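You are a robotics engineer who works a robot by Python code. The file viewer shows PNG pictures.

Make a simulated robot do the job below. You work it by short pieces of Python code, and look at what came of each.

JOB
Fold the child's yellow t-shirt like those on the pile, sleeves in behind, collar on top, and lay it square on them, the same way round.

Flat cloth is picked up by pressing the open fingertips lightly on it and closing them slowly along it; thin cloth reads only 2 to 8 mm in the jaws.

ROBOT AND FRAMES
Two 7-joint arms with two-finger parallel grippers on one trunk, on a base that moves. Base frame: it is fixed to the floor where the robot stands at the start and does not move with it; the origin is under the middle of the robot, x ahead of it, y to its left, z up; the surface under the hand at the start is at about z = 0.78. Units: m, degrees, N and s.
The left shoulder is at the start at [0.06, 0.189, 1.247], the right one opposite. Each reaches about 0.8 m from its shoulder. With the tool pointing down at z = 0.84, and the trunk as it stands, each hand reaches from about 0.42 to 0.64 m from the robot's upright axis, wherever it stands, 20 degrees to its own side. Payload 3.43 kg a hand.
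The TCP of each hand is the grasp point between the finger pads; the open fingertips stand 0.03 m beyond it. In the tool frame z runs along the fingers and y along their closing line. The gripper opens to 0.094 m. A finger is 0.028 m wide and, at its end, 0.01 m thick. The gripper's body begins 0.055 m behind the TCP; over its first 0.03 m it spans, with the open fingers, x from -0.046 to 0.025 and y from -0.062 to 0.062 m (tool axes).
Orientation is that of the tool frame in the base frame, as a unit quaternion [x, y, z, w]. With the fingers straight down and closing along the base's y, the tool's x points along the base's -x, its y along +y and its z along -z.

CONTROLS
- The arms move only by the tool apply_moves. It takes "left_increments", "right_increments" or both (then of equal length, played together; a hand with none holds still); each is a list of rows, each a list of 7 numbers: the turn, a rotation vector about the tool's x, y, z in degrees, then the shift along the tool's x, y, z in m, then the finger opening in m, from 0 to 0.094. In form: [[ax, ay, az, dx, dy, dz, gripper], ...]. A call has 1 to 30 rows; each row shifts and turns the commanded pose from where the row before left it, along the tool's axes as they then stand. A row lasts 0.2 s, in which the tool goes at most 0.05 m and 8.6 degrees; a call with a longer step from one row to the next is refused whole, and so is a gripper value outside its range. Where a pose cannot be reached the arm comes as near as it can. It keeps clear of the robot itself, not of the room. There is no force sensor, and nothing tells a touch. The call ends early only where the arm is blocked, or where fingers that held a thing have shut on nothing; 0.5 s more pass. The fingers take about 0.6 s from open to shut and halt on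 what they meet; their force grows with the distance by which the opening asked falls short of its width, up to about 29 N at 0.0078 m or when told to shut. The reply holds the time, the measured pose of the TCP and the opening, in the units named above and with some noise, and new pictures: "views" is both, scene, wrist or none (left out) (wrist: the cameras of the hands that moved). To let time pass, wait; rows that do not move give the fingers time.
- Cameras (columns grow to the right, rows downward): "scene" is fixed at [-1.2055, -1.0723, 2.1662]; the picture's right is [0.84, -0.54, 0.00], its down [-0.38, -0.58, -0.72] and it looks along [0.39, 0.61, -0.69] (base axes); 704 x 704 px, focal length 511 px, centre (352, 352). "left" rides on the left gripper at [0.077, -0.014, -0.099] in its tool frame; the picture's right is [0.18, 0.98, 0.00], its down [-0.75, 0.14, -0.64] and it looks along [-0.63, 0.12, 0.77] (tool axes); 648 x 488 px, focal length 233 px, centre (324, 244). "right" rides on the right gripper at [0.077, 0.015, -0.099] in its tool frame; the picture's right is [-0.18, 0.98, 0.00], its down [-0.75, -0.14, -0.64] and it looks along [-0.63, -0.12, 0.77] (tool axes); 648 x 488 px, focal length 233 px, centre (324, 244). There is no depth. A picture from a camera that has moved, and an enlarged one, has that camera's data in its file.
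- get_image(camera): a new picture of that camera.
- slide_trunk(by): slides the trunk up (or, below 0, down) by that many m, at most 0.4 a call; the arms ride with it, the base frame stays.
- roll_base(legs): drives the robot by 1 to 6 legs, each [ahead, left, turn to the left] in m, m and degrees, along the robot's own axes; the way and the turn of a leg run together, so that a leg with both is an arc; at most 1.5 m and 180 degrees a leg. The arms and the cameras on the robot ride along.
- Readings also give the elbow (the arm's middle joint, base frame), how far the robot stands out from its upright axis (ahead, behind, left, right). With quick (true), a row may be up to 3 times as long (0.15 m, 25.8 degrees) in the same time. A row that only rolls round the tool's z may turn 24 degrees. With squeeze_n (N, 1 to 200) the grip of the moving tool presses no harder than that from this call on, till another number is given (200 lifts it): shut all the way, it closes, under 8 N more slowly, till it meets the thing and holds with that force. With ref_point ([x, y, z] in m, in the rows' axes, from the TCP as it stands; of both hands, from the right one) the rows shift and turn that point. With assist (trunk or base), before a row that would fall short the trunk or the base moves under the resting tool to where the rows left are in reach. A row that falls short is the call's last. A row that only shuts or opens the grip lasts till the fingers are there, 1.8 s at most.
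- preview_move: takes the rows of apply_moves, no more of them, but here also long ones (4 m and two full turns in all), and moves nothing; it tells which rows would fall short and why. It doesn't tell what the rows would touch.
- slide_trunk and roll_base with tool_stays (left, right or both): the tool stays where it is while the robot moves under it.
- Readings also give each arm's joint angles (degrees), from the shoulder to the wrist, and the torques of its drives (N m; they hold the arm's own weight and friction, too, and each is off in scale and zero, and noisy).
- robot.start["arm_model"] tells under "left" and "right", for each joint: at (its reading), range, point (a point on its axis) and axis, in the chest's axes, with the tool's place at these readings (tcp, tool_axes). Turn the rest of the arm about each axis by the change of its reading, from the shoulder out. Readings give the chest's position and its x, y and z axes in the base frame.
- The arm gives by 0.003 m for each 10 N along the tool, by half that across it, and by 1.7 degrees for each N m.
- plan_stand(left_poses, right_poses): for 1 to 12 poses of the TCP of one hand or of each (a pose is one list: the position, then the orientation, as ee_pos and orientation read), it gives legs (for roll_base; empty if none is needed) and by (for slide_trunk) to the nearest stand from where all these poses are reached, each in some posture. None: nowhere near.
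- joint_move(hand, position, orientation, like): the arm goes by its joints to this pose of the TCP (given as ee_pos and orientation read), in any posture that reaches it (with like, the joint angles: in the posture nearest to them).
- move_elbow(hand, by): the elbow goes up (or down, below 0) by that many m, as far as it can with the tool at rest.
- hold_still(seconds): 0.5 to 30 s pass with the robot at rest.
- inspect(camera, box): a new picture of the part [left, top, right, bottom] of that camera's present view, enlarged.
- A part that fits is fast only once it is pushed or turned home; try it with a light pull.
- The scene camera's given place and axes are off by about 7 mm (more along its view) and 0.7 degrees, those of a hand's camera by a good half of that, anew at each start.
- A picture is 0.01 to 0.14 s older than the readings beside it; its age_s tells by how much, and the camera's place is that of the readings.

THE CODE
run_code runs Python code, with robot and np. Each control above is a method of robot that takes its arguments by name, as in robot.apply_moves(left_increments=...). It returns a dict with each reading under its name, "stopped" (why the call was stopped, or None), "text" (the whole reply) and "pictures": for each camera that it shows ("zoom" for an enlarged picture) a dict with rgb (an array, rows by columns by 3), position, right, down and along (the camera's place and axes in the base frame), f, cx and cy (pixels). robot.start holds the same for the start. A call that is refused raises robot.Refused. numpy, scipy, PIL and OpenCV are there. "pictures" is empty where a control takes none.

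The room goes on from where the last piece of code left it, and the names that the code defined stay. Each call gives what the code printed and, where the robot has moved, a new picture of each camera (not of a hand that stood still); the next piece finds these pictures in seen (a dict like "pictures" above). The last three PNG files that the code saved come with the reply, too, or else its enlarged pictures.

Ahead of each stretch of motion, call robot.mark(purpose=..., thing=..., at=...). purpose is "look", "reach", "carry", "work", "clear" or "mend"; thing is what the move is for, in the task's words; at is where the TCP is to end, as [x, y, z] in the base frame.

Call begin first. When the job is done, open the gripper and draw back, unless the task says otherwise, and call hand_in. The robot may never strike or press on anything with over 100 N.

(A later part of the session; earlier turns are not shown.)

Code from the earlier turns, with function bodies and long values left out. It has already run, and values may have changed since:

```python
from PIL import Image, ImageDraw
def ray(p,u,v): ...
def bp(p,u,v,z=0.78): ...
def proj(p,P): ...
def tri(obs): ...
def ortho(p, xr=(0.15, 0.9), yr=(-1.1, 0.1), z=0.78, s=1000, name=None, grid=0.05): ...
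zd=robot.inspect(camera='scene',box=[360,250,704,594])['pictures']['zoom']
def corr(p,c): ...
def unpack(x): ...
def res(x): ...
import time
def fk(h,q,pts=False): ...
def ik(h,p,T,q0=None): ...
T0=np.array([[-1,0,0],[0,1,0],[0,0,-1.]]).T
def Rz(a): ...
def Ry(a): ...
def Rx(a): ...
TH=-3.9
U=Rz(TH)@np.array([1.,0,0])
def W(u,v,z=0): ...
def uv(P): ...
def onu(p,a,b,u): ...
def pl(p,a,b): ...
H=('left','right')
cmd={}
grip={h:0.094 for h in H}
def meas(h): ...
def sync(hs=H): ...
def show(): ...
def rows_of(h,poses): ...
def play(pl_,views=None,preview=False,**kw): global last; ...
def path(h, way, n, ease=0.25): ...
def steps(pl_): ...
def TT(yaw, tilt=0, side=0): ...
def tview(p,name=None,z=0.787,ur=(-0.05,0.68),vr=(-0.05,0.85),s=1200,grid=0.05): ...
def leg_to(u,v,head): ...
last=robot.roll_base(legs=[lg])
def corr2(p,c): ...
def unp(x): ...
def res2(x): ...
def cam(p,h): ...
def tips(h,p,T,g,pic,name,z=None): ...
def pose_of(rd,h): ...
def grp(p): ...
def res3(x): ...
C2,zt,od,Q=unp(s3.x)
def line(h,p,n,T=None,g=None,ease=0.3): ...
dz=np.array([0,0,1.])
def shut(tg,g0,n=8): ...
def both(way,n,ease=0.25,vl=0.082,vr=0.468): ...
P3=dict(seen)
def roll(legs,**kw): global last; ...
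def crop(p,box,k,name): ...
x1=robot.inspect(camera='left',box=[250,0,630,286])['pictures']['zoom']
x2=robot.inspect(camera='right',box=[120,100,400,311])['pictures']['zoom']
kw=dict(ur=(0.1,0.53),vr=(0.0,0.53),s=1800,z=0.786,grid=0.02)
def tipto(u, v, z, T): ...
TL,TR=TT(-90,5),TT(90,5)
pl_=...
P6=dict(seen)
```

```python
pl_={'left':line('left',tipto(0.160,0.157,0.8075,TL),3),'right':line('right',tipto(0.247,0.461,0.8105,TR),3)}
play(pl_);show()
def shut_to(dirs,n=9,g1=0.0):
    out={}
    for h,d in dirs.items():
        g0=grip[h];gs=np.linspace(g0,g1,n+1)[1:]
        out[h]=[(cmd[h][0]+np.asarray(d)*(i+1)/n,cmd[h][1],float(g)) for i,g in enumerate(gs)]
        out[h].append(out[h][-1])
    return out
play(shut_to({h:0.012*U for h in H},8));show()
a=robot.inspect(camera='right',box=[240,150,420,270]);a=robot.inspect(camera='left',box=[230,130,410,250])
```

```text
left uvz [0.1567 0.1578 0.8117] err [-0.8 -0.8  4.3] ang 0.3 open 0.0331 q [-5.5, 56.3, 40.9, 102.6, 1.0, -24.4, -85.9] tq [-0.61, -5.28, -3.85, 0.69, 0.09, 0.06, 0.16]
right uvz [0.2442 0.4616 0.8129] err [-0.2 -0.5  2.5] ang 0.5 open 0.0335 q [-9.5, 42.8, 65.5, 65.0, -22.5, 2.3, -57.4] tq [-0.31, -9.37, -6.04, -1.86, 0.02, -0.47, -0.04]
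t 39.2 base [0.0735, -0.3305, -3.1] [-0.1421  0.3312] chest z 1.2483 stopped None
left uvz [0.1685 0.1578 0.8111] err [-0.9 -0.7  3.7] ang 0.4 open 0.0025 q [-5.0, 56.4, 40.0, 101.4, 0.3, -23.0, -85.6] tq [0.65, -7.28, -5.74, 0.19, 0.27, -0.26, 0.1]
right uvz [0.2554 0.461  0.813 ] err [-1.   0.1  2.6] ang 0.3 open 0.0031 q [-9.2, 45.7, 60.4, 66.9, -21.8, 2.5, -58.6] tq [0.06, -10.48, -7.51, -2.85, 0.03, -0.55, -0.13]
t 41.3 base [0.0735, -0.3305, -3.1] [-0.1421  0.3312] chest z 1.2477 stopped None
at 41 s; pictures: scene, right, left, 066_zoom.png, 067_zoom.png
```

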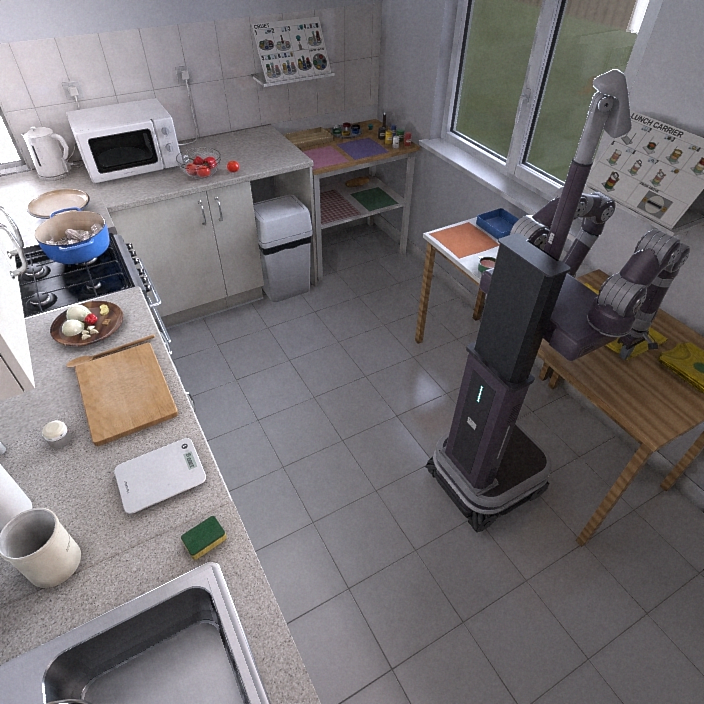

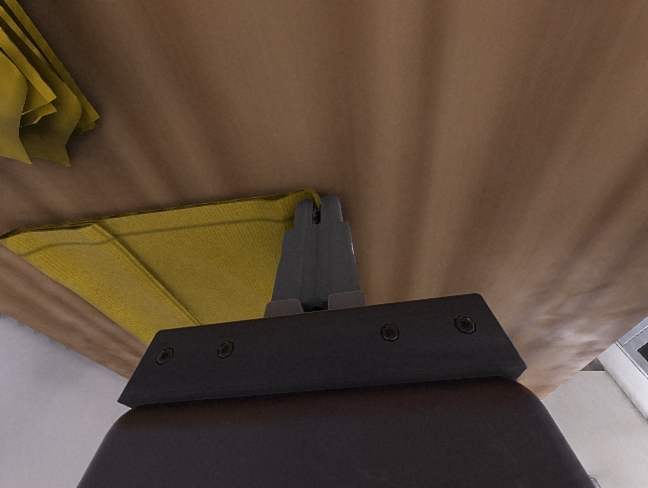

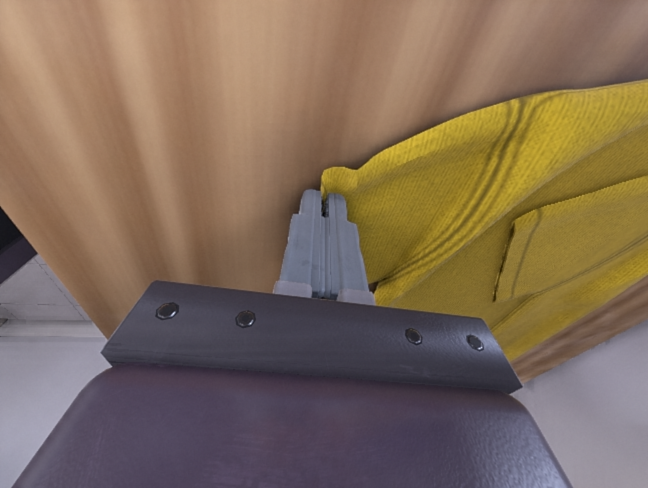

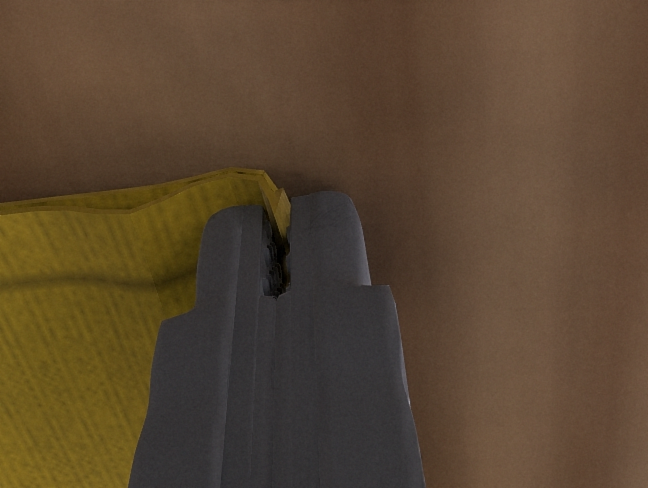

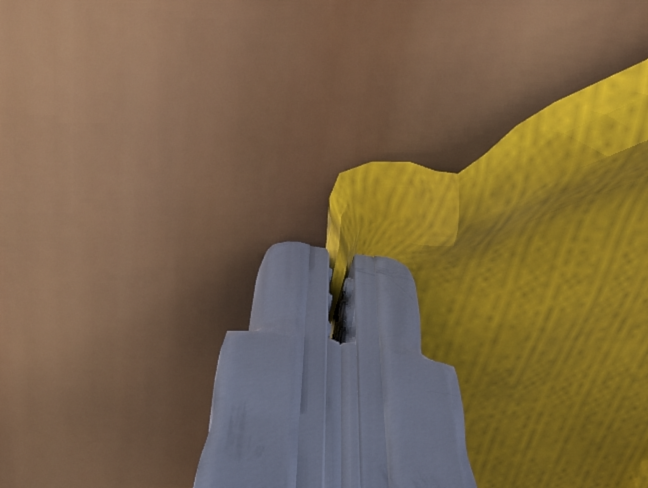

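```python
def chest(rd=None):
    rd=rd or last;return np.array(rd['chest position']),np.array(rd['chest axes']).T
def spheres(h,q_,ch):
    c,M=ch;tcp,T,P=fk(h,q_,True);out=[]
    for a,b,r_ in[(P[1],P[2],.06),(P[2],P[3],.062),(P[3],P[4],.055),(P[4],P[5],.042),(P[5],P[6],.042),(P[6],tcp-0.10*T[:,2],.046)]:
        for t in np.linspace(0,1,6):out.append((c+M@(a+(b-a)*t),r_))
    for o,r_ in[((-.01,.035,-.075),.036),((-.01,-.035,-.075),.036),((.083,0,-.11),.03),((0,0,0),.02)]:out.append((c+M@(tcp+T@np.array(o)),r_))
    return out
def shelf_gap(sp):
    best=9
    for p,r_ in sp:
        u,v,z=uv(p);d=np.linalg.norm([max(0,0.445-u),max(0,v-0.33),max(0,1.183-z)])-r_;best=min(best,d)
    return best
def check(pl_,ch=None,q0=None,every=1):
    ch=ch or chest();c,M=ch;qs=q0 or {h:last[h+'_joint angles'] for h in H};qs=dict(qs);n=len(next(iter(pl_.values())));worst=[9,9,0]
    for i in list(range(0,n,every))+[n-1]:
        sp={}
        for h in H:
            if h in pl_:
                qs[h],e=ik(h,M.T@(pl_[h][i][0]-c),M.T@pl_[h][i][1],qs[h]);worst[2]=max(worst[2],e)
            sp[h]=spheres(h,qs[h],ch)
        worst[0]=min(worst[0],shelf_gap(sp['left']),shelf_gap(sp['right']))
        A=np.array([p for p,_ in sp['left']]);B=np.array([p for p,_ in sp['right']])
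        worst[1]=min(worst[1],(np.linalg.norm(A[:,None]-B[None],axis=2)-np.array([r_ for _,r_ in sp['left']])[:,None]-np.array([r_ for _,r_ in sp['right']])[None]).min())
    print('shelf gap %.3f arm gap %.3f ik err %.1f'%tuple(worst),{h:np.round(qs[h]) for h in pl_});return qs
def eased(n,e=0.25):
    t=(np.arange(n)+0.5)/n;v=np.minimum(1,np.minimum(t,1-t)/e+0.15);return np.cumsum(v)/v.sum()
n=18;s=eased(n);th=np.pi*s
def arc(u0,u1,v0,v1,z0,z1,apex,yaw,t0,t1,tug=0):
    out=[]
    for a,x in zip(th,s):
        u=(u0+u1)/2-(u1-u0)/2*np.cos(a)-tug*np.sin(a)*max(0,1-2*x)*3
        z=z0+(z1-z0)*x+apex*np.sin(a)*(1-0.25*max(0,2*x-1));T=TT(yaw,t0+(t1-t0)*x**2)
        out.append((tipto(u,v0+(v1-v0)*x,z,T),T,0.0))
    return out
pl_={'left':arc(0.172,0.445,0.157,0.157,0.810,0.829,0.112,-90,5,0,0.014),'right':arc(0.259,0.375,0.461,0.461,0.8125,0.825,0.046,90,5,-12)}
print(np.array([np.r_[uv(p[0])[[0,2]],uv(q_[0])[[0,2]]] for p,q_ in zip(pl_['left'],pl_['right'])]))
steps(pl_);check(pl_);play(pl_,preview=True)
```

```text
[[0.1673 0.8164 0.2565 0.8152]
 [0.1651 0.8285 0.2571 0.8203]
 [0.1656 0.8458 0.2592 0.8276]
 [0.1728 0.8673 0.2639 0.8367]
 [0.1883 0.888  0.2712 0.8456]
 [0.211  0.9055 0.2806 0.8531]
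 [0.2395 0.9188 0.2916 0.8589]
 [0.272  0.9276 0.3038 0.8628]
 [0.3065 0.9314 0.3166 0.8647]
 [0.3356 0.9265 0.3295 0.863 ]
 [0.3633 0.9171 0.3419 0.8595]
 [0.3886 0.9041 0.3534 0.8544]
 [0.4101 0.8884 0.3633 0.8482]
 [0.4271 0.871  0.3714 0.8413]
 [0.4381 0.8543 0.3769 0.8346]
 [0.443  0.8417 0.3797 0.8295]
 [0.4447 0.8334 0.3808 0.8261]
 [0.445  0.829  0.3812 0.8243]]
left max turn 0.5 max step 0.035
right max turn 1.9 max step 0.013
shelf gap 0.042 arm gap 0.188 ik err 0.0 {'left': array([ -3.,  93.,  -1.,  43.,  -0.,  45., -88.]), 'right': array([ -5.,  85.,  11.,  46.,   2.,  51., -85.])}
18 rows: every row is in reach
at 44 s; pictures: scene
```

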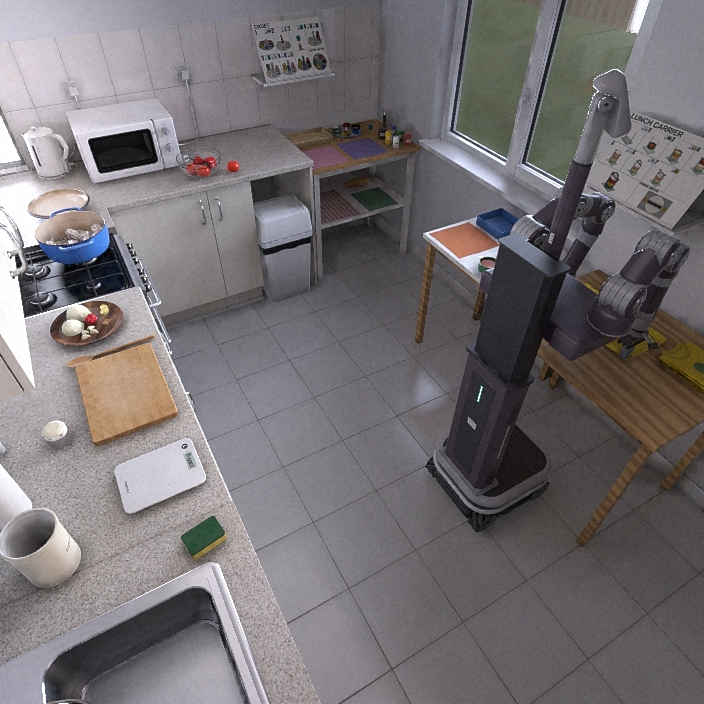

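```python
robot.mark(purpose='work',thing="yellow t-shirt: fold the second side and sleeve onto its back",at=[float(a) for a in pl_['left'][-1][0]])
play(pl_);show()
a=robot.inspect(camera='scene',box=[560,270,704,414])
```

```text
left uvz [0.4461 0.1572 0.8294] err [ 1.1 -0.3  0.4] ang 0.3 open 0.0025 q [-2.7, 92.0, -3.5, 48.6, -0.1, 42.5, -87.8] tq [0.42, -13.14, -11.59, -2.62, 0.09, -0.03, 0.12]
right uvz [0.3819 0.4606 0.8243] err [ 0.7  0.4 -0. ] ang 0.2 open 0.0029 q [-5.7, 91.2, -7.5, 60.7, 1.5, 47.5, -84.8] tq [0.27, -18.63, -10.48, -3.33, 0.04, -0.07, -0.09]
t 48.4 base [0.0735, -0.3305, -3.1] [-0.1421  0.3312] chest z 1.2459 stopped None
at 48 s; pictures: scene, right, left, 072_zoom.png
```

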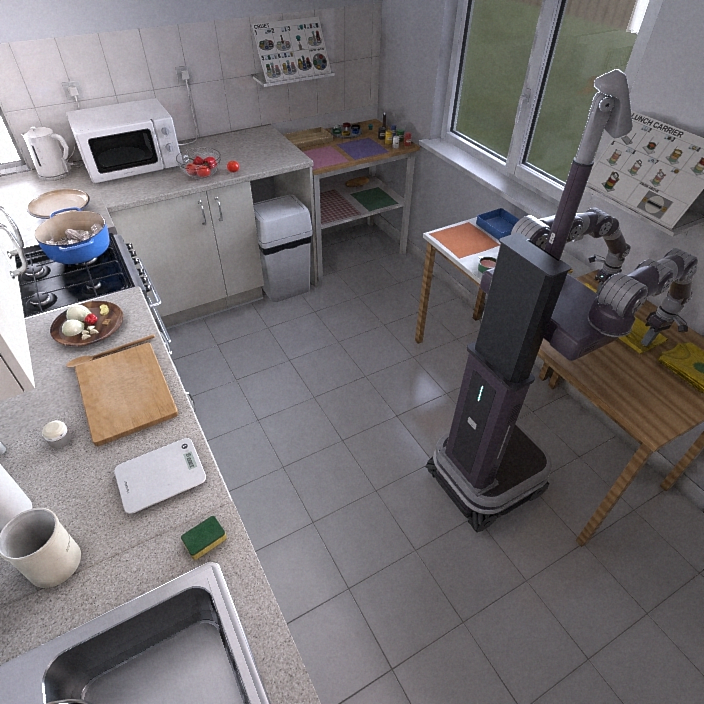

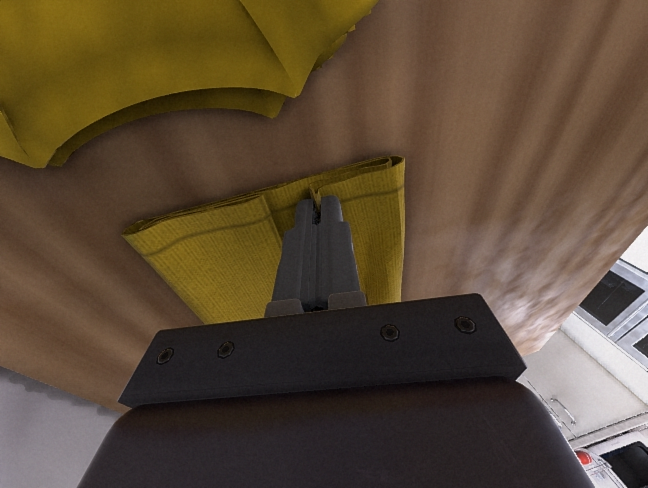

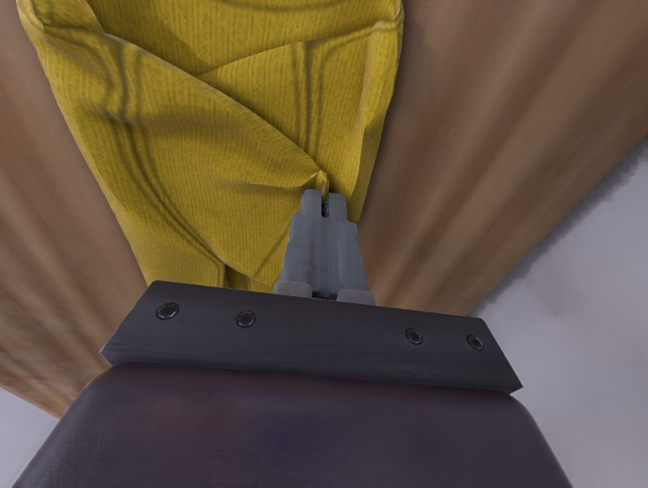

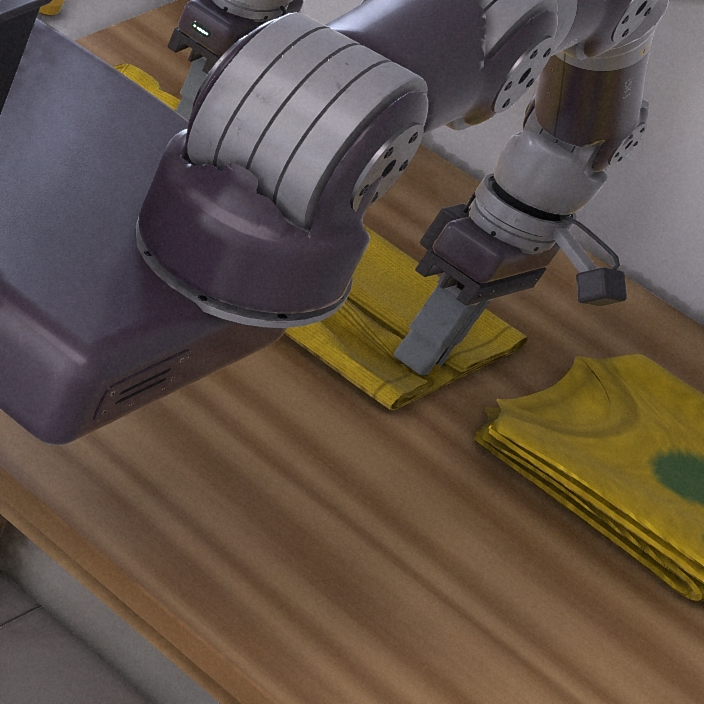

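```python
P7=dict(seen)
kw=dict(ur=(0.25,0.55),vr=(0.0,0.53),s=1800,z=0.79,grid=0.02)
tview(cam(P7['left'],'left'),'o1.png',**kw);tview(cam(P7['right'],'right'),'o2.png',**kw)
Image.fromarray(robot.inspect(camera='right',box=[220,130,440,295])['pictures']['zoom']['rgb']).save('o3.png')
```

```text
at 48 s; pictures: o1.png, o2.png, o3.png
```

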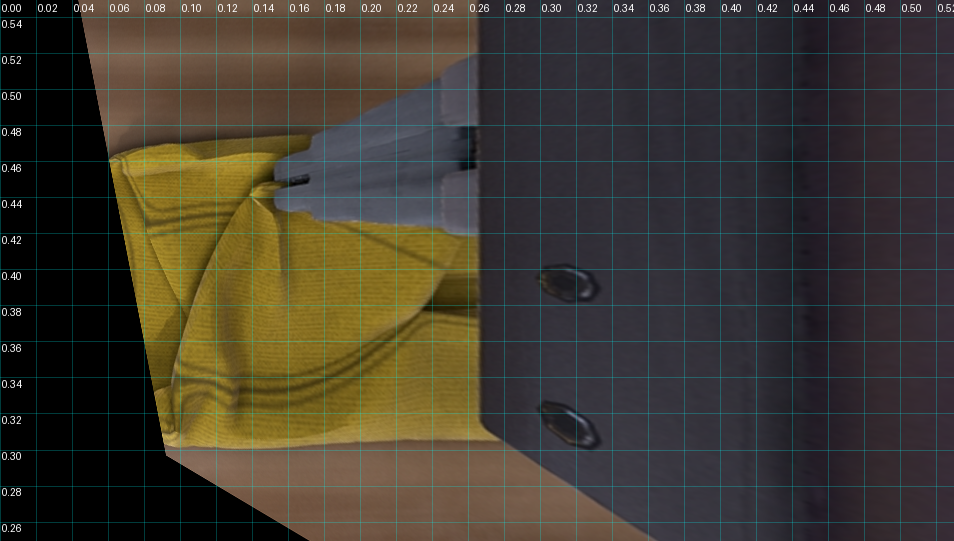

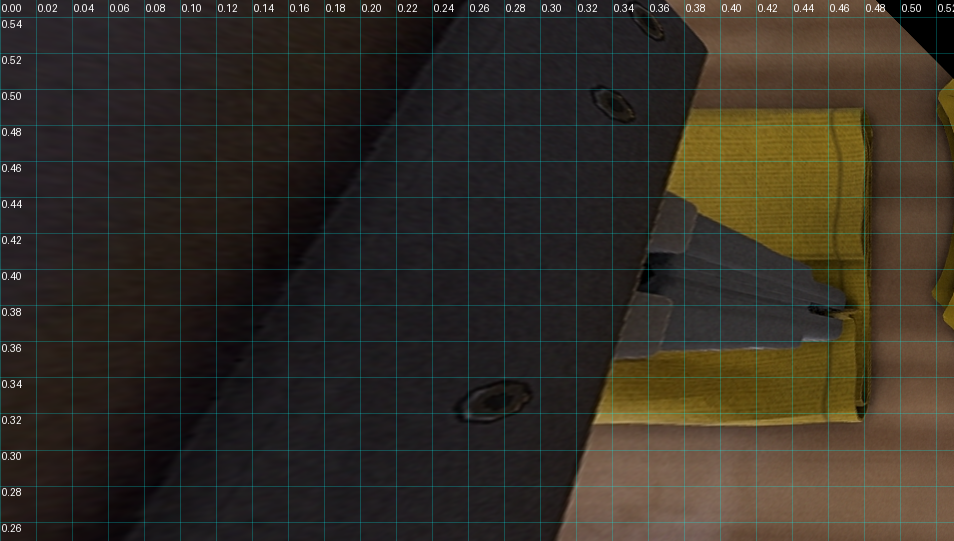

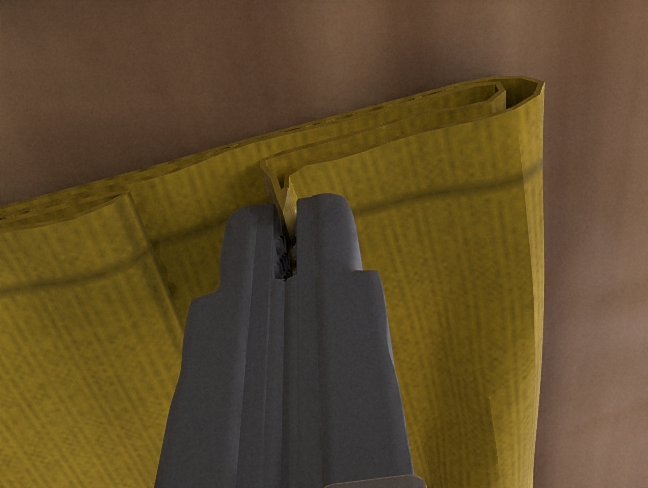

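```python
def ch_at(u,v,head,z=1.247):return W(u,v,z),Rz(TH+head)
def evalp(poses,ch,seeds=None):
    c,M=ch;res_=[];qs={}
    for h in H:
        p,T=poses[h];best=None
        pl=M.T@(p-c);az=np.degrees(np.arctan2(pl[1]-(0.19 if h=='left' else -0.19),pl[0]-0.059));Tl=M.T@T
        yaw=np.degrees(np.arctan2(-Tl[1,0],-Tl[0,0]));sg=1 if h=='left' else -1
        j7=(sg*(yaw-az)+180)%360-180
        for s0 in([seeds[h]] if seeds else [[sg*az,60,15,80,0,25,j7],[sg*az,50,45,90,0,-10,j7]]):
            q_,e=ik(h,pl,Tl,s0)
            if best is None or e<best[1]-0.5:best=(q_,e)
            if e<0.5:break
        qs[h]=best[0];res_.append(best[1])
    sp={h:spheres(h,qs[h],ch) for h in H}
    A=np.array([p for p,_ in sp['left']]);B=np.array([p for p,_ in sp['right']])
    gap=(np.linalg.norm(A[:,None]-B[None],axis=2)-np.array([r_ for _,r_ in sp['left']])[:,None]-np.array([r_ for _,r_ in sp['right']])[None]).min()
    return max(res_),gap,min(shelf_gap(sp[h]) for h in H),qs
def pair(u,v,ztip,rot,lean=0,w=0.138):
    # rot: turn of the pair from 'left hand left'; lean>0: fingers lean to the pair's own forward
    M=Rz(TH+rot);out={}
    for h,sg in(('left',1),('right',-1)):
        T=M@Ry(-lean)@Rz(-90*sg)@T0;out[h]=(W(u,v,ztip)+M@np.array([0,sg*w/2,0])-0.03*T[:,2],T)
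    return out
t0=time.time()
for rot,ln,bases in((-90,1,[(-0.05,0.42,-45),(-0.05,0.45,-30),(-0.03,0.48,-20),(0,0.5,-10)]),(90,-1,[(-0.03,0.52,0),(-0.03,0.5,10),(-0.05,0.47,25)])):
    for b in bases:
        o=[]
        for v,z,l in((0.745,1.03,20),(0.66,0.94,28),(0.575,0.85,35)):
            e,g,sg_,qs=evalp(pair(0.428,v,z,rot,l*ln),ch_at(*b));o.append('e%.0f g%.3f s%.2f'%(e,g,sg_))
        print(rot,b,o,np.round(qs['left']),np.round(qs['right']))
print(time.time()-t0)
```

```text
-90 (-0.05, 0.42, -45) ['e0 g0.031 s0.15', 'e0 g0.038 s0.10', 'e17 g0.039 s0.03'] [ 28.  65.  17.  88. -88. -33. -72.] [-62.  90. -12.  67. -43.  52.  48.]
-90 (-0.05, 0.45, -30) ['e0 g0.025 s0.16', 'e0 g0.027 s0.10', 'e9 g0.027 s0.03'] [ 13.  70.  11.  83. -97. -33. -61.] [-54.  87. -12.  75. -41.  52.  56.]
-90 (-0.03, 0.48, -20) ['e0 g0.024 s0.16', 'e0 g0.014 s0.10', 'e0 g0.011 s0.03'] [  4.  70.  12.  81. -99. -34. -60.] [-51.  80.  -1.  77. -39.  51.  63.]
-90 (0, 0.5, -10) ['e0 g0.023 s0.16', 'e0 g-0.001 s0.11', 'e0 g-0.005 s0.03'] [ -6.  70.  12.  81. -99. -34. -60.] [-47.  66.  20.  77. -38.  47.  71.]
90 (-0.03, 0.52, 0) ['e96 g0.024 s0.24', 'e0 g-0.008 s0.18', 'e38 g-0.004 s0.10'] [-18.  42.  60.  65.  89.  33. -67.] [ -29.   88.  -12.   70.  -37.   52. -124.]
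90 (-0.03, 0.5, 10) ['e81 g0.010 s0.24', 'e0 g0.006 s0.18', 'e13 g-0.001 s0.11'] [-31.  53.  44.  68.  86.  32. -61.] [ -18.   87.  -12.   76.  -39.   52. -122.]
90 (-0.05, 0.47, 25) ['e12 g-0.009 s0.25', 'e125 g0.039 s0.19', 'e0 g0.027 s0.08'] [-46.  68.  28.  55.  66.  36. -37.] [   2.   73.   10.   74.  -45.   48. -119.]
3.4447903633117676
at 48 s; pictures: none, as the robot has not moved
```

```python
show()
zdS=corr2(zd,C2['s'])
for z in(0.2,0.25,0.3):print('column foot',z,[bp(zdS,a,b,z)[:2] for a,b in[(60,338),(112,392),(135,395),(151,382)]])
for z in(0.75,0.8,0.85):print('column collar',z,[bp(zdS,a,b,z)[:2] for a,b in[(75,119),(150,180),(180,180),(197,167)]])
Image.fromarray(P3['right']['rgb']).crop((320,0,648,320)).resize((984,960),Image.LANCZOS).save('o1.png')
Image.fromarray(P3['left']['rgb']).crop((0,40,330,300)).resize((990,780),Image.LANCZOS).save('o2.png')
def pairX(v,ztip,lean,ut,uc=0.397,w=0.136,dy=0):
    out={}
    for h,sg in(('left',1),('right',-1)):
        T=Rz(TH)@Ry(-ut)@Rz(90)@Ry(-lean)@Rz(-90*sg+(dy if h=='right' else 0))@T0
        out[h]=(W(uc-sg*w/2,v,ztip)-0.03*T[:,2],T)
    return out
for b in[(-0.05,0.40,45),(-0.03,0.38,45),(-0.04,0.36,35),(-0.02,0.35,30),(-0.06,0.40,55)]:
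    print(b)
    for v,z,l,ut in((0.47,0.785,5,0),(0.40,0.87,5,12),(0.32,0.91,0,25),(0.2,0.905,-5,25),(0.13,0.85,-8,15),(0.08,0.80,-5,3),(0.07,0.785,0,0)):
        e,g,sg_,qs=evalp(pairX(v,z,l,ut,dy=-8),ch_at(*b));print('  v%.2f e%.0f arm %.3f shelf %.3f'%(v,e,g,sg_),np.round(qs['left']),np.round(qs['right']))
```

```text
left uvz [0.4461 0.1572 0.8294] err [ 1.1 -0.3  0.4] ang 0.3 open 0.0025 q [-2.7, 92.0, -3.5, 48.6, -0.1, 42.5, -87.8] tq [0.42, -13.14, -11.59, -2.62, 0.09, -0.03, 0.12]
right uvz [0.3819 0.4606 0.8243] err [ 0.7  0.4 -0. ] ang 0.2 open 0.0029 q [-5.7, 91.2, -7.5, 60.7, 1.5, 47.5, -84.8] tq [0.27, -18.63, -10.48, -3.33, 0.04, -0.07, -0.09]
t 48.4 base [0.0735, -0.3305, -3.1] [-0.1421  0.3312] chest z 1.2459 stopped None
column foot 0.2 [array([-0.1729,  0.1309]), array([-0.1651, -0.0607]), array([-0.1259, -0.0958]), array([-0.0716, -0.0873])]
column foot 0.25 [array([-0.199 ,  0.1002]), array([-0.1914, -0.0865]), array([-0.1532, -0.1207]), array([-0.1003, -0.1125])]
column foot 0.3 [array([-0.2251,  0.0696]), array([-0.2177, -0.1123]), array([-0.1805, -0.1456]), array([-0.129 , -0.1376])]
column collar 0.75 [array([-0.0825,  0.2577]), array([-0.0701,  0.0224]), array([-0.0191, -0.01  ]), array([0.0359, 0.0012])]
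column collar 0.8 [array([-0.1219,  0.2108]), array([-0.11  , -0.0162]), array([-0.0608, -0.0475]), array([-0.0077, -0.0367])]
column collar 0.85 [array([-0.1613,  0.1638]), array([-0.1498, -0.0549]), array([-0.1024, -0.0851]), array([-0.0512, -0.0747])]
(-0.05, 0.4, 45)
  v0.47 e24 arm 0.017 shelf 0.100 [-74. 104. -12.  38.  -5.  52.  33.] [  41.   36.   92.   27.    2.   25. -169.]
  v0.40 e0 arm -0.006 shelf 0.038 [-70.  62.  18.  70. -25.  23.  48.] [  31.   44.   30.  107.   -8.  -14. -151.]
  v0.32 e0 arm 0.033 shelf 0.018 [-59.  23.  76.  49. -39.  10.  51.] [  10.   46.   19.  117.   33.  -27. -169.]
  v0.20 e0 arm 0.033 shelf 0.050 [-38.  20.  84.  43.  42.  12. -48.] [ -7.  41.  40.  78. -70.  24. -53.]
  v0.13 e0 arm 0.039 shelf 0.034 [-28.  55.  34.  67.  46.  17. -61.] [-10.  69.  15.  64. -31.  34. -90.]
  v0.08 e0 arm 0.037 shelf 0.028 [-25.  80.   9.  59.  11.  31. -29.] [  -8.   98.   -5.   37.   -7.   52. -115.]
  v0.07 e0 arm 0.035 shelf 0.030 [-27.  85.   6.  55.  -0.  34. -18.] [  -6.  102.   -6.   32.    0.   51. -121.]
(-0.03, 0.38, 45)
  v0.47 e0 arm 0.001 shelf 0.097 [-77.  98.  -3.  37.  -5.  50.  36.] [  48.   74.    4.  108.  -42.   -7. -134.]
  v0.40 e0 arm -0.023 shelf 0.033 [-73.  60.  21.  71. -27.  22.  54.] [  35.   42.   33.  110.   -9.  -19. -153.]
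  v0.32 e0 arm 0.033 shelf 0.008 [-63.  19.  81.  49. -47.  10.  63.] [  11.   40.   28.  118.   28.  -30. -165.]
  v0.20 e0 arm 0.024 shelf 0.049 [-41.  48.  22. 102. -23. -17.  19.] [ -8.  35.  47.  81. -77.  23. -45.]
  v0.13 e0 arm 0.039 shelf 0.028 [-30.  48.  43.  67.  53.  15. -67.] [-10.  63.  22.  68. -36.  30. -84.]
  v0.08 e0 arm 0.039 shelf 0.007 [-27.  74.  13.  66.  13.  25. -30.] [  -8.   87.    4.   51.   -8.   42. -113.]
  v0.07 e0 arm 0.039 shelf 0.001 [-28.  79.  11.  63.  -0.  28. -16.] [  -6.   90.    3.   48.    0.   39. -121.]
(-0.04, 0.36, 35)
  v0.47 e0 arm 0.025 shelf 0.098 [-72.  99.  -3.  37.  -5.  51.  40.] [ 37.  80.  -7. 108. -84.  -5. -90.]
  v0.40 e0 arm -0.005 shelf 0.039 [-68.  59.  21.  72. -28.  23.  59.] [  24.   45.   29.  107.  -11.  -14. -150.]
  v0.32 e0 arm 0.033 shelf 0.018 [-59.  18.  79.  54. -60.  12.  82.] [   2.   47.   17.  118.   30.  -27. -169.]
  v0.20 e0 arm 0.010 shelf 0.050 [-37.  43.  27. 104. -13. -20.  13.] [-15.  41.  40.  79. -73.  23. -52.]
  v0.13 e0 arm 0.037 shelf 0.034 [-24.  41.  54.  67.  65.  12. -75.] [-18.  68.  16.  64. -32.  33. -91.]
  v0.08 e0 arm 0.034 shelf 0.027 [-20.  69.  20.  72.  17.  19. -31.] [ -16.   96.   -3.   39.   -7.   50. -116.]
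  v0.07 e0 arm 0.033 shelf 0.028 [-22.  74.  15.  70.  -0.  21. -13.] [ -15.  100.   -4.   35.    0.   49. -123.]
(-0.02, 0.35, 30)
  v0.47 e0 arm 0.012 shelf 0.098 [-70.  91.   2.  47.  -5.  43.  45.] [  31.   79.   -5.  109.  -65.   -6. -108.]
  v0.40 e0 arm -0.004 shelf 0.037 [-68.  54.  28.  74. -33.  21.  68.] [  18.   44.   30.  107.  -10.  -15. -151.]
  v0.32 e0 arm 0.033 shelf 0.018 [-59.  13.  83.  59. -75.  12. 102.] [  -4.   43.   24.  116.   31.  -27. -169.]
  v0.20 e0 arm -0.004 shelf 0.051 [-35.  39.  33. 108.  -7. -26.  10.] [-21.  38.  45.  77. -70.  24. -53.]
  v0.13 e0 arm 0.007 shelf 0.033 [-20.  57.  18. 104. -42. -16.  32.] [-24.  68.  17.  65. -32.  33. -89.]
  v0.08 e0 arm 0.032 shelf 0.023 [-16.  59.  33.  74.  24.  14. -38.] [ -22.   94.   -2.   41.   -7.   49. -115.]
  v0.07 e0 arm 0.028 shelf 0.022 [-18.  68.  20.  79.  -0.  13. -12.] [ -21.   98.   -3.   38.    0.   47. -122.]
(-0.06, 0.4, 55)
  v0.47 e20 arm 0.001 shelf 0.096 [-81. 106. -12.  35.  -6.  52.  29.] [  60.   79.   -5.  109.  -66.   -5. -112.]
  v0.40 e0 arm -0.033 shelf 0.036 [-76.  69.  11.  64. -20.  28.  38.] [  47.   44.   30.  109.  -12.  -16. -153.]
  v0.32 e0 arm 0.026 shelf 0.012 [-66.  34.  59.  54. -30.   9.  40.] [  25.   41.   28.  116.   26.  -29. -167.]
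  v0.20 e0 arm 0.033 shelf 0.050 [-46.  36.  56.  57.  55.  11. -62.] [  5.  34.  50.  78. -77.  23. -48.]
  v0.13 e0 arm 0.039 shelf 0.029 [-37.  65.  22.  62.  33.  23. -49.] [  2.  63.  22.  68. -36.  29. -86.]
  v0.08 e0 arm 0.039 shelf 0.011 [-35.  92.  -0.  43.   8.  44. -26.] [   4.   87.    3.   50.   -8.   42. -115.]
  v0.07 e0 arm 0.039 shelf 0.006 [-36. 101.  -5.  34.  -0.  50. -19.] [   6.   90.    2.   48.    0.   40. -123.]
at 48 s; pictures: o1.png, o2.png
```

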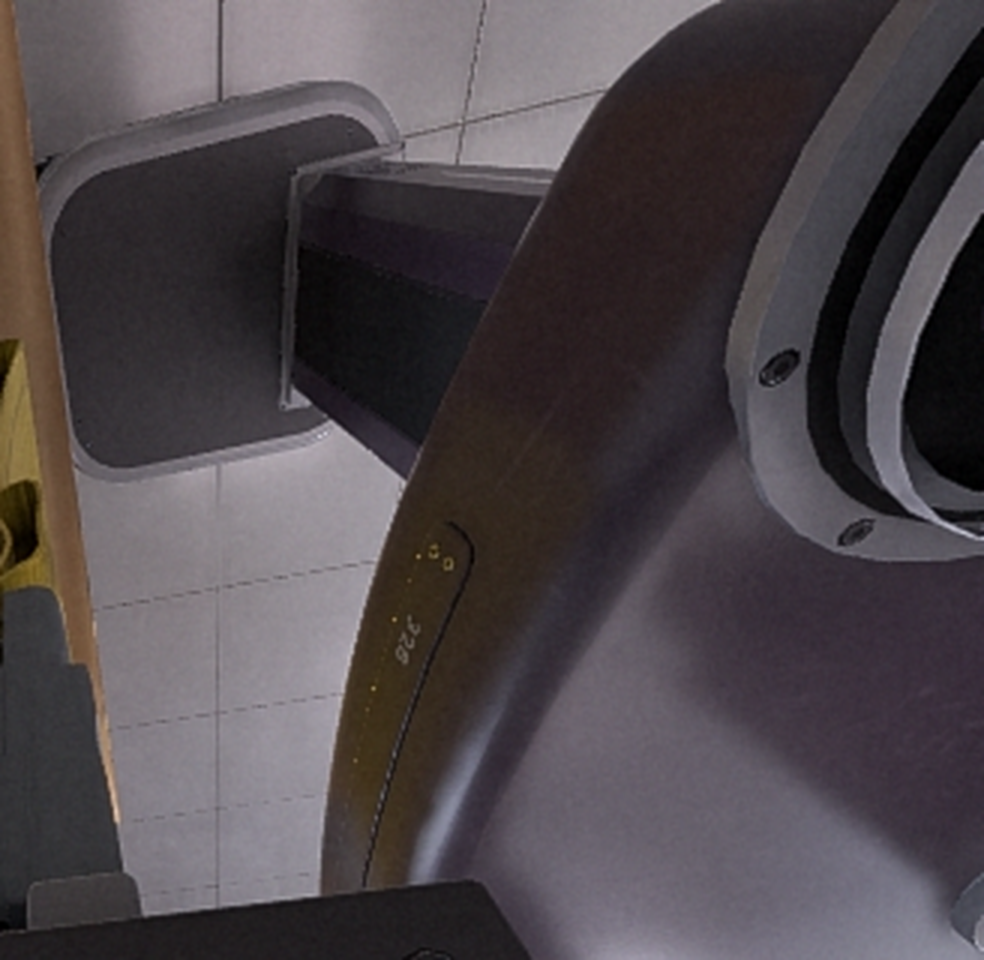

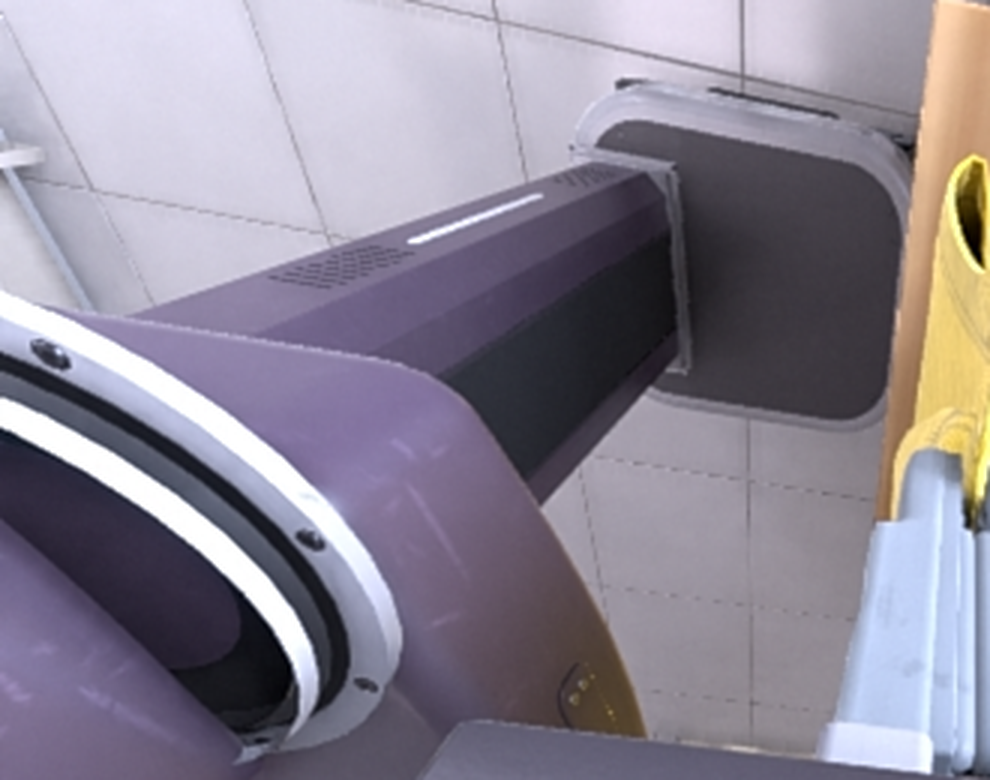

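```python
def chain(h,parts):
    keep=cmd[h],grip[h];out=[]
    for f in parts:
        seg=f();out+=seg;cmd[h]=seg[-1][:2];grip[h]=seg[-1][2]
    cmd[h],grip[h]=keep;return out
def letgo(h,fwd):
    p,T=cmd[h];return [(p+0.002*dz+0.1*fwd,T,0.018),(p+0.007*dz+0.5*fwd,T,0.028),(p+0.02*dz+fwd,T,0.034)]
robot.mark(purpose='clear',thing="yellow t-shirt, second fold",at=[float(a) for a in W(0.394,0.105,0.865)])
pl_={'left':chain('left',[lambda:letgo('left',0.006*U),lambda:path('left',[(W(0.432,0.14,0.868),TT(-90),0.06,0.45),(W(0.392,0.105,0.865),TT(-90),0.09,1)],5)]),
     'right':chain('right',[lambda:letgo('right',0.008*U),lambda:path('right',[(W(0.395,0.447,0.866),TT(90,-5),0.06,0.45),(W(0.402,0.42,0.865),TT(90),0.09,1)],5)])}
steps(pl_);check(pl_);play(pl_);show()
a=robot.inspect(camera='scene',box=[560,270,704,414])
```

```text
left max turn 0.0 max step 0.024
right max turn 3.8 max step 0.014
shelf gap 0.036 arm gap 0.208 ik err 0.0 {'left': array([  3.,  73.,   4.,  73.,  -0.,  29., -94.]), 'right': array([-10.,  80.,  -5.,  74.,   0.,  32., -79.])}
left uvz [0.3922 0.1052 0.8654] err [ 0.2 -0.2  0.4] ang 0.4 open 0.0895 q [3.3, 72.7, 5.5, 73.0, 0.1, 28.3, -94.2] tq [0.8, -12.34, -11.33, -1.9, 0.04, 0.13, 0.16]
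right uvz [0.4022 0.4195 0.8648] err [ 0.3  0.5 -0.2] ang 0.1 open 0.0898 q [-10.6, 79.4, -4.4, 73.3, 0.1, 31.5, -79.0] tq [0.26, -17.95, -11.02, -3.82, 0.07, -0.12, -0.1]
t 50.4 base [0.0735, -0.3305, -3.1] [-0.1421  0.3312] chest z 1.246 stopped None
at 50 s; pictures: scene, right, left, 076_zoom.png
```

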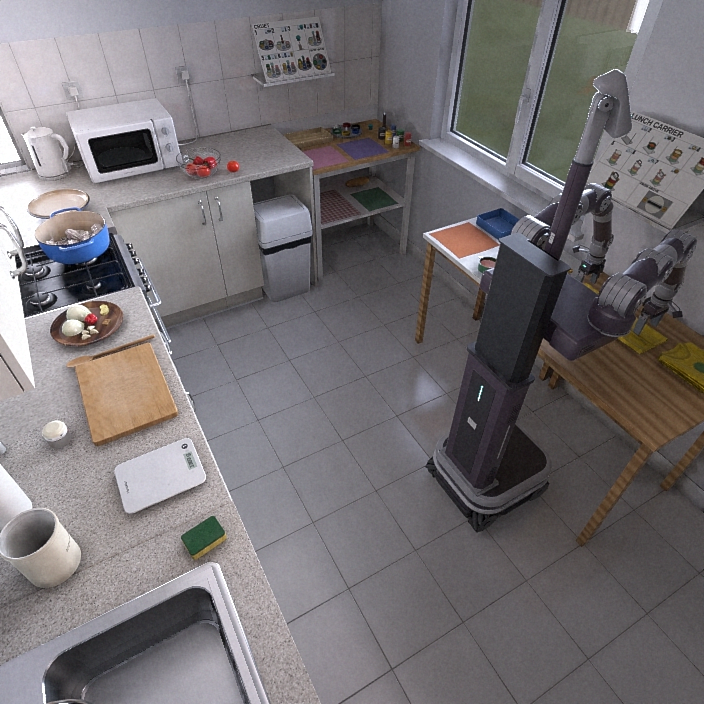

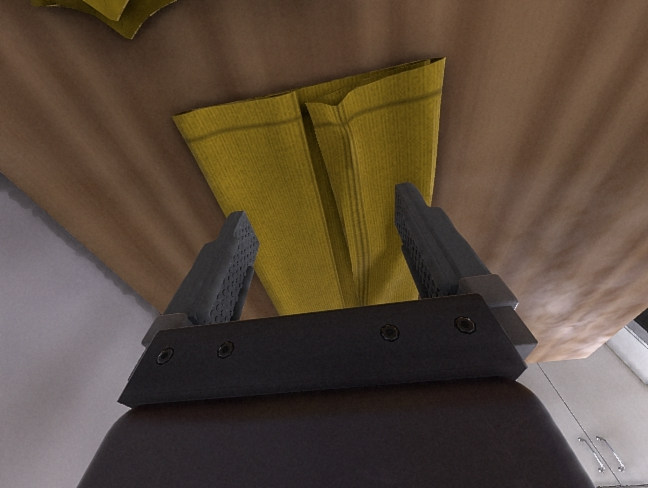

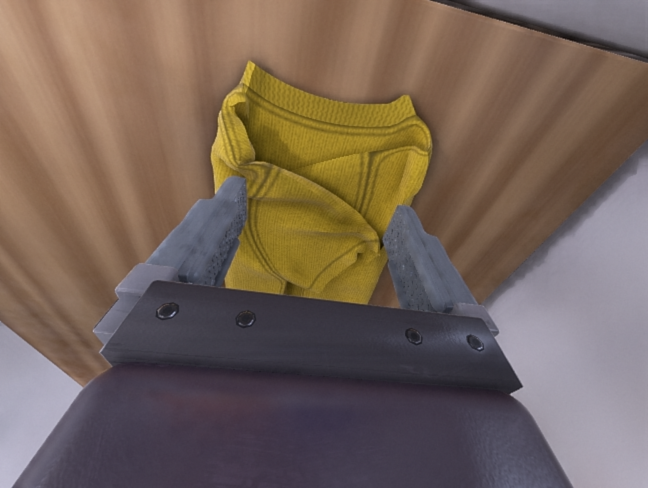

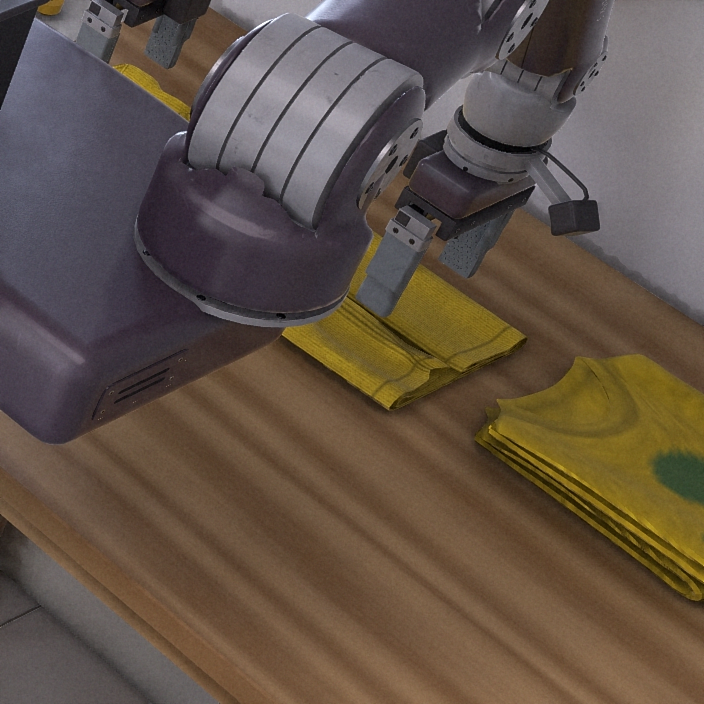

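```python
P8=dict(seen)
x3=robot.inspect(camera='left',box=[170,45,480,310])['pictures']['zoom']
x4=robot.inspect(camera='right',box=[160,40,470,280])['pictures']['zoom']
Image.fromarray(x3['rgb']).resize((1296,976),Image.LANCZOS).save('o1.png');Image.fromarray(x4['rgb']).resize((1296,976),Image.LANCZOS).save('o2.png')
tview(cam(x3,'left'),'o3.png',ur=(0.27,0.52),vr=(0.0,0.33),s=2800,z=0.792,grid=0.02)
```

```text
at 50 s; pictures: o1.png, o2.png, o3.png
```

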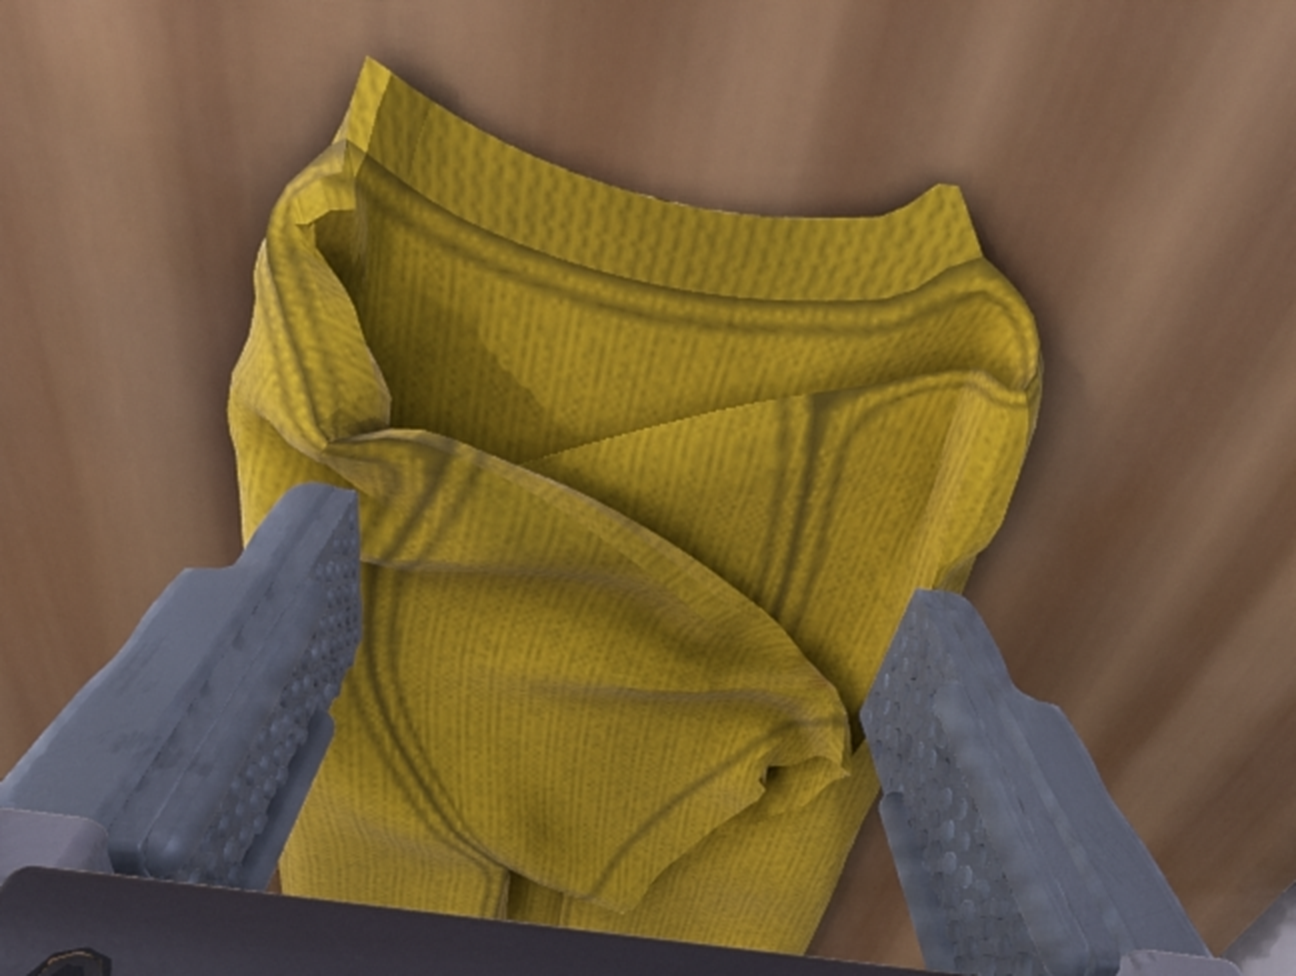

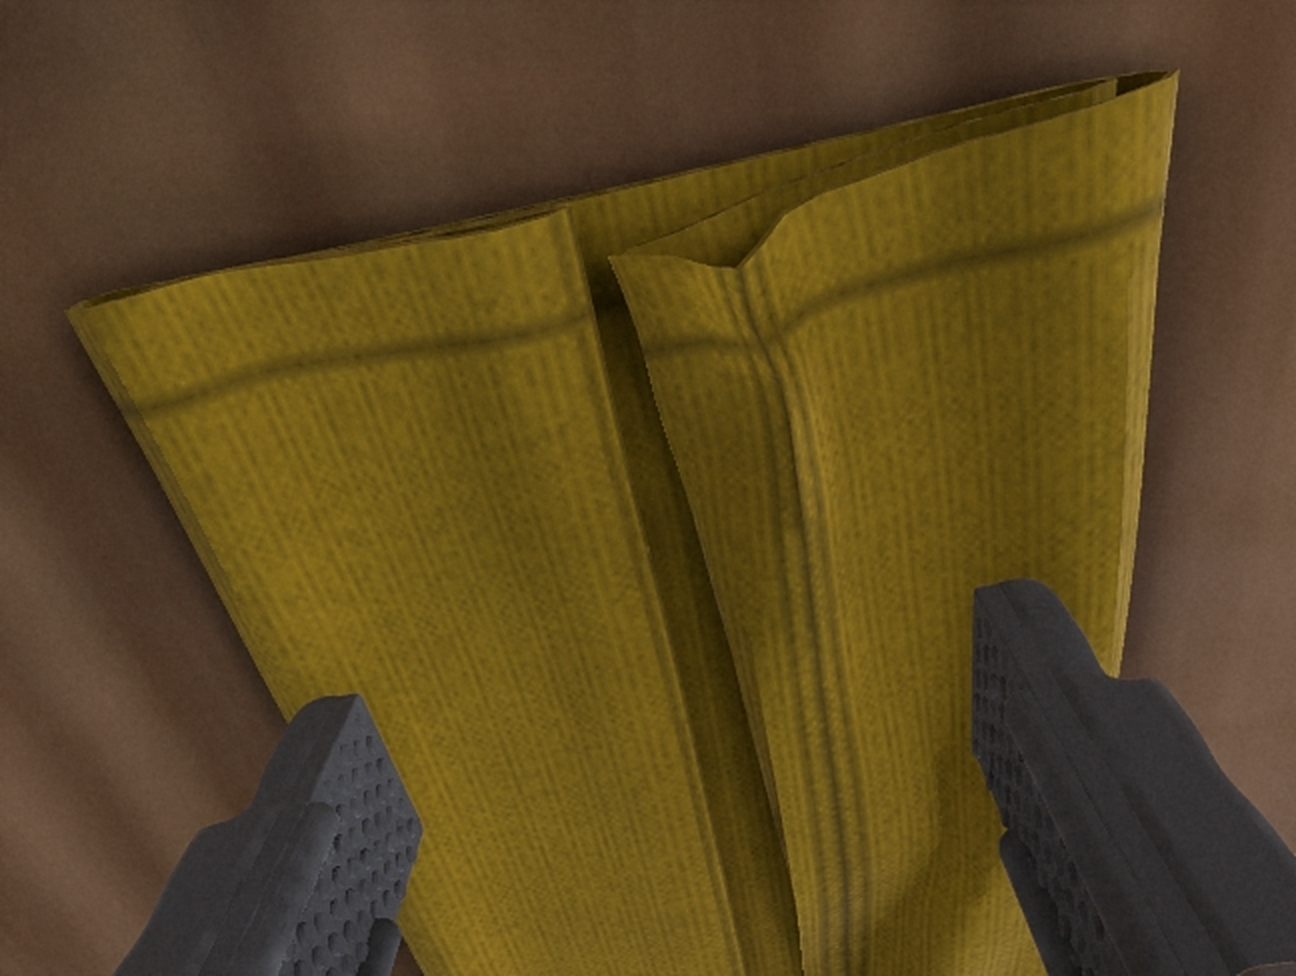

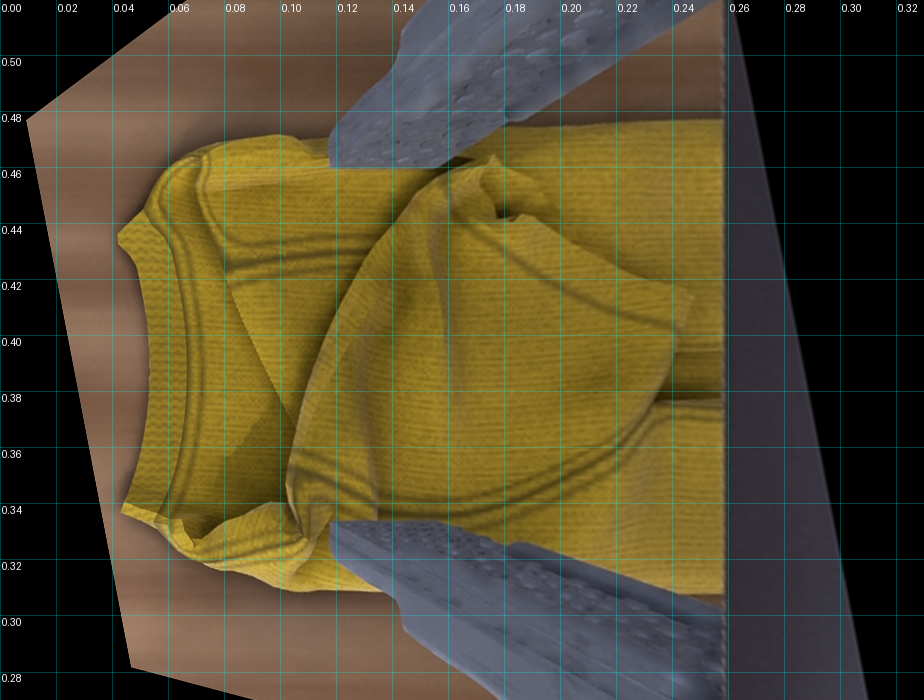

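```python
robot.mark(purpose='reach',thing="yellow t-shirt, both ends of the folded strip",at=[float(a) for a in W(0.39,0.096,0.815)])
play({'left':line('left',W(0.390,0.096,0.8145),5,T=TT(-90,-1)),'right':line('right',W(0.402,0.42,0.8145),5)});show()
a=robot.inspect(camera='left',box=[170,45,480,310]);a=robot.inspect(camera='right',box=[160,70,470,310])
```

```text
left uvz [0.3906 0.0958 0.8151] err [0.6 0.2 0.6] ang 0.4 open 0.0895 q [4.5, 82.2, 4.7, 64.4, 0.4, 29.4, -95.6] tq [0.22, -11.98, -10.8, -2.13, 0.07, 0.09, 0.15]
right uvz [0.4021 0.4198 0.8164] err [0.1 0.2 1.9] ang 0.3 open 0.0898 q [-10.6, 87.7, -4.2, 65.3, 0.2, 30.8, -79.1] tq [0.23, -16.29, -9.06, -3.08, 0.07, -0.37, -0.06]
t 52.0 base [0.0735, -0.3305, -3.1] [-0.1421  0.3312] chest z 1.2461 stopped None
at 52 s; pictures: scene, right, left, 081_zoom.png, 082_zoom.png
```

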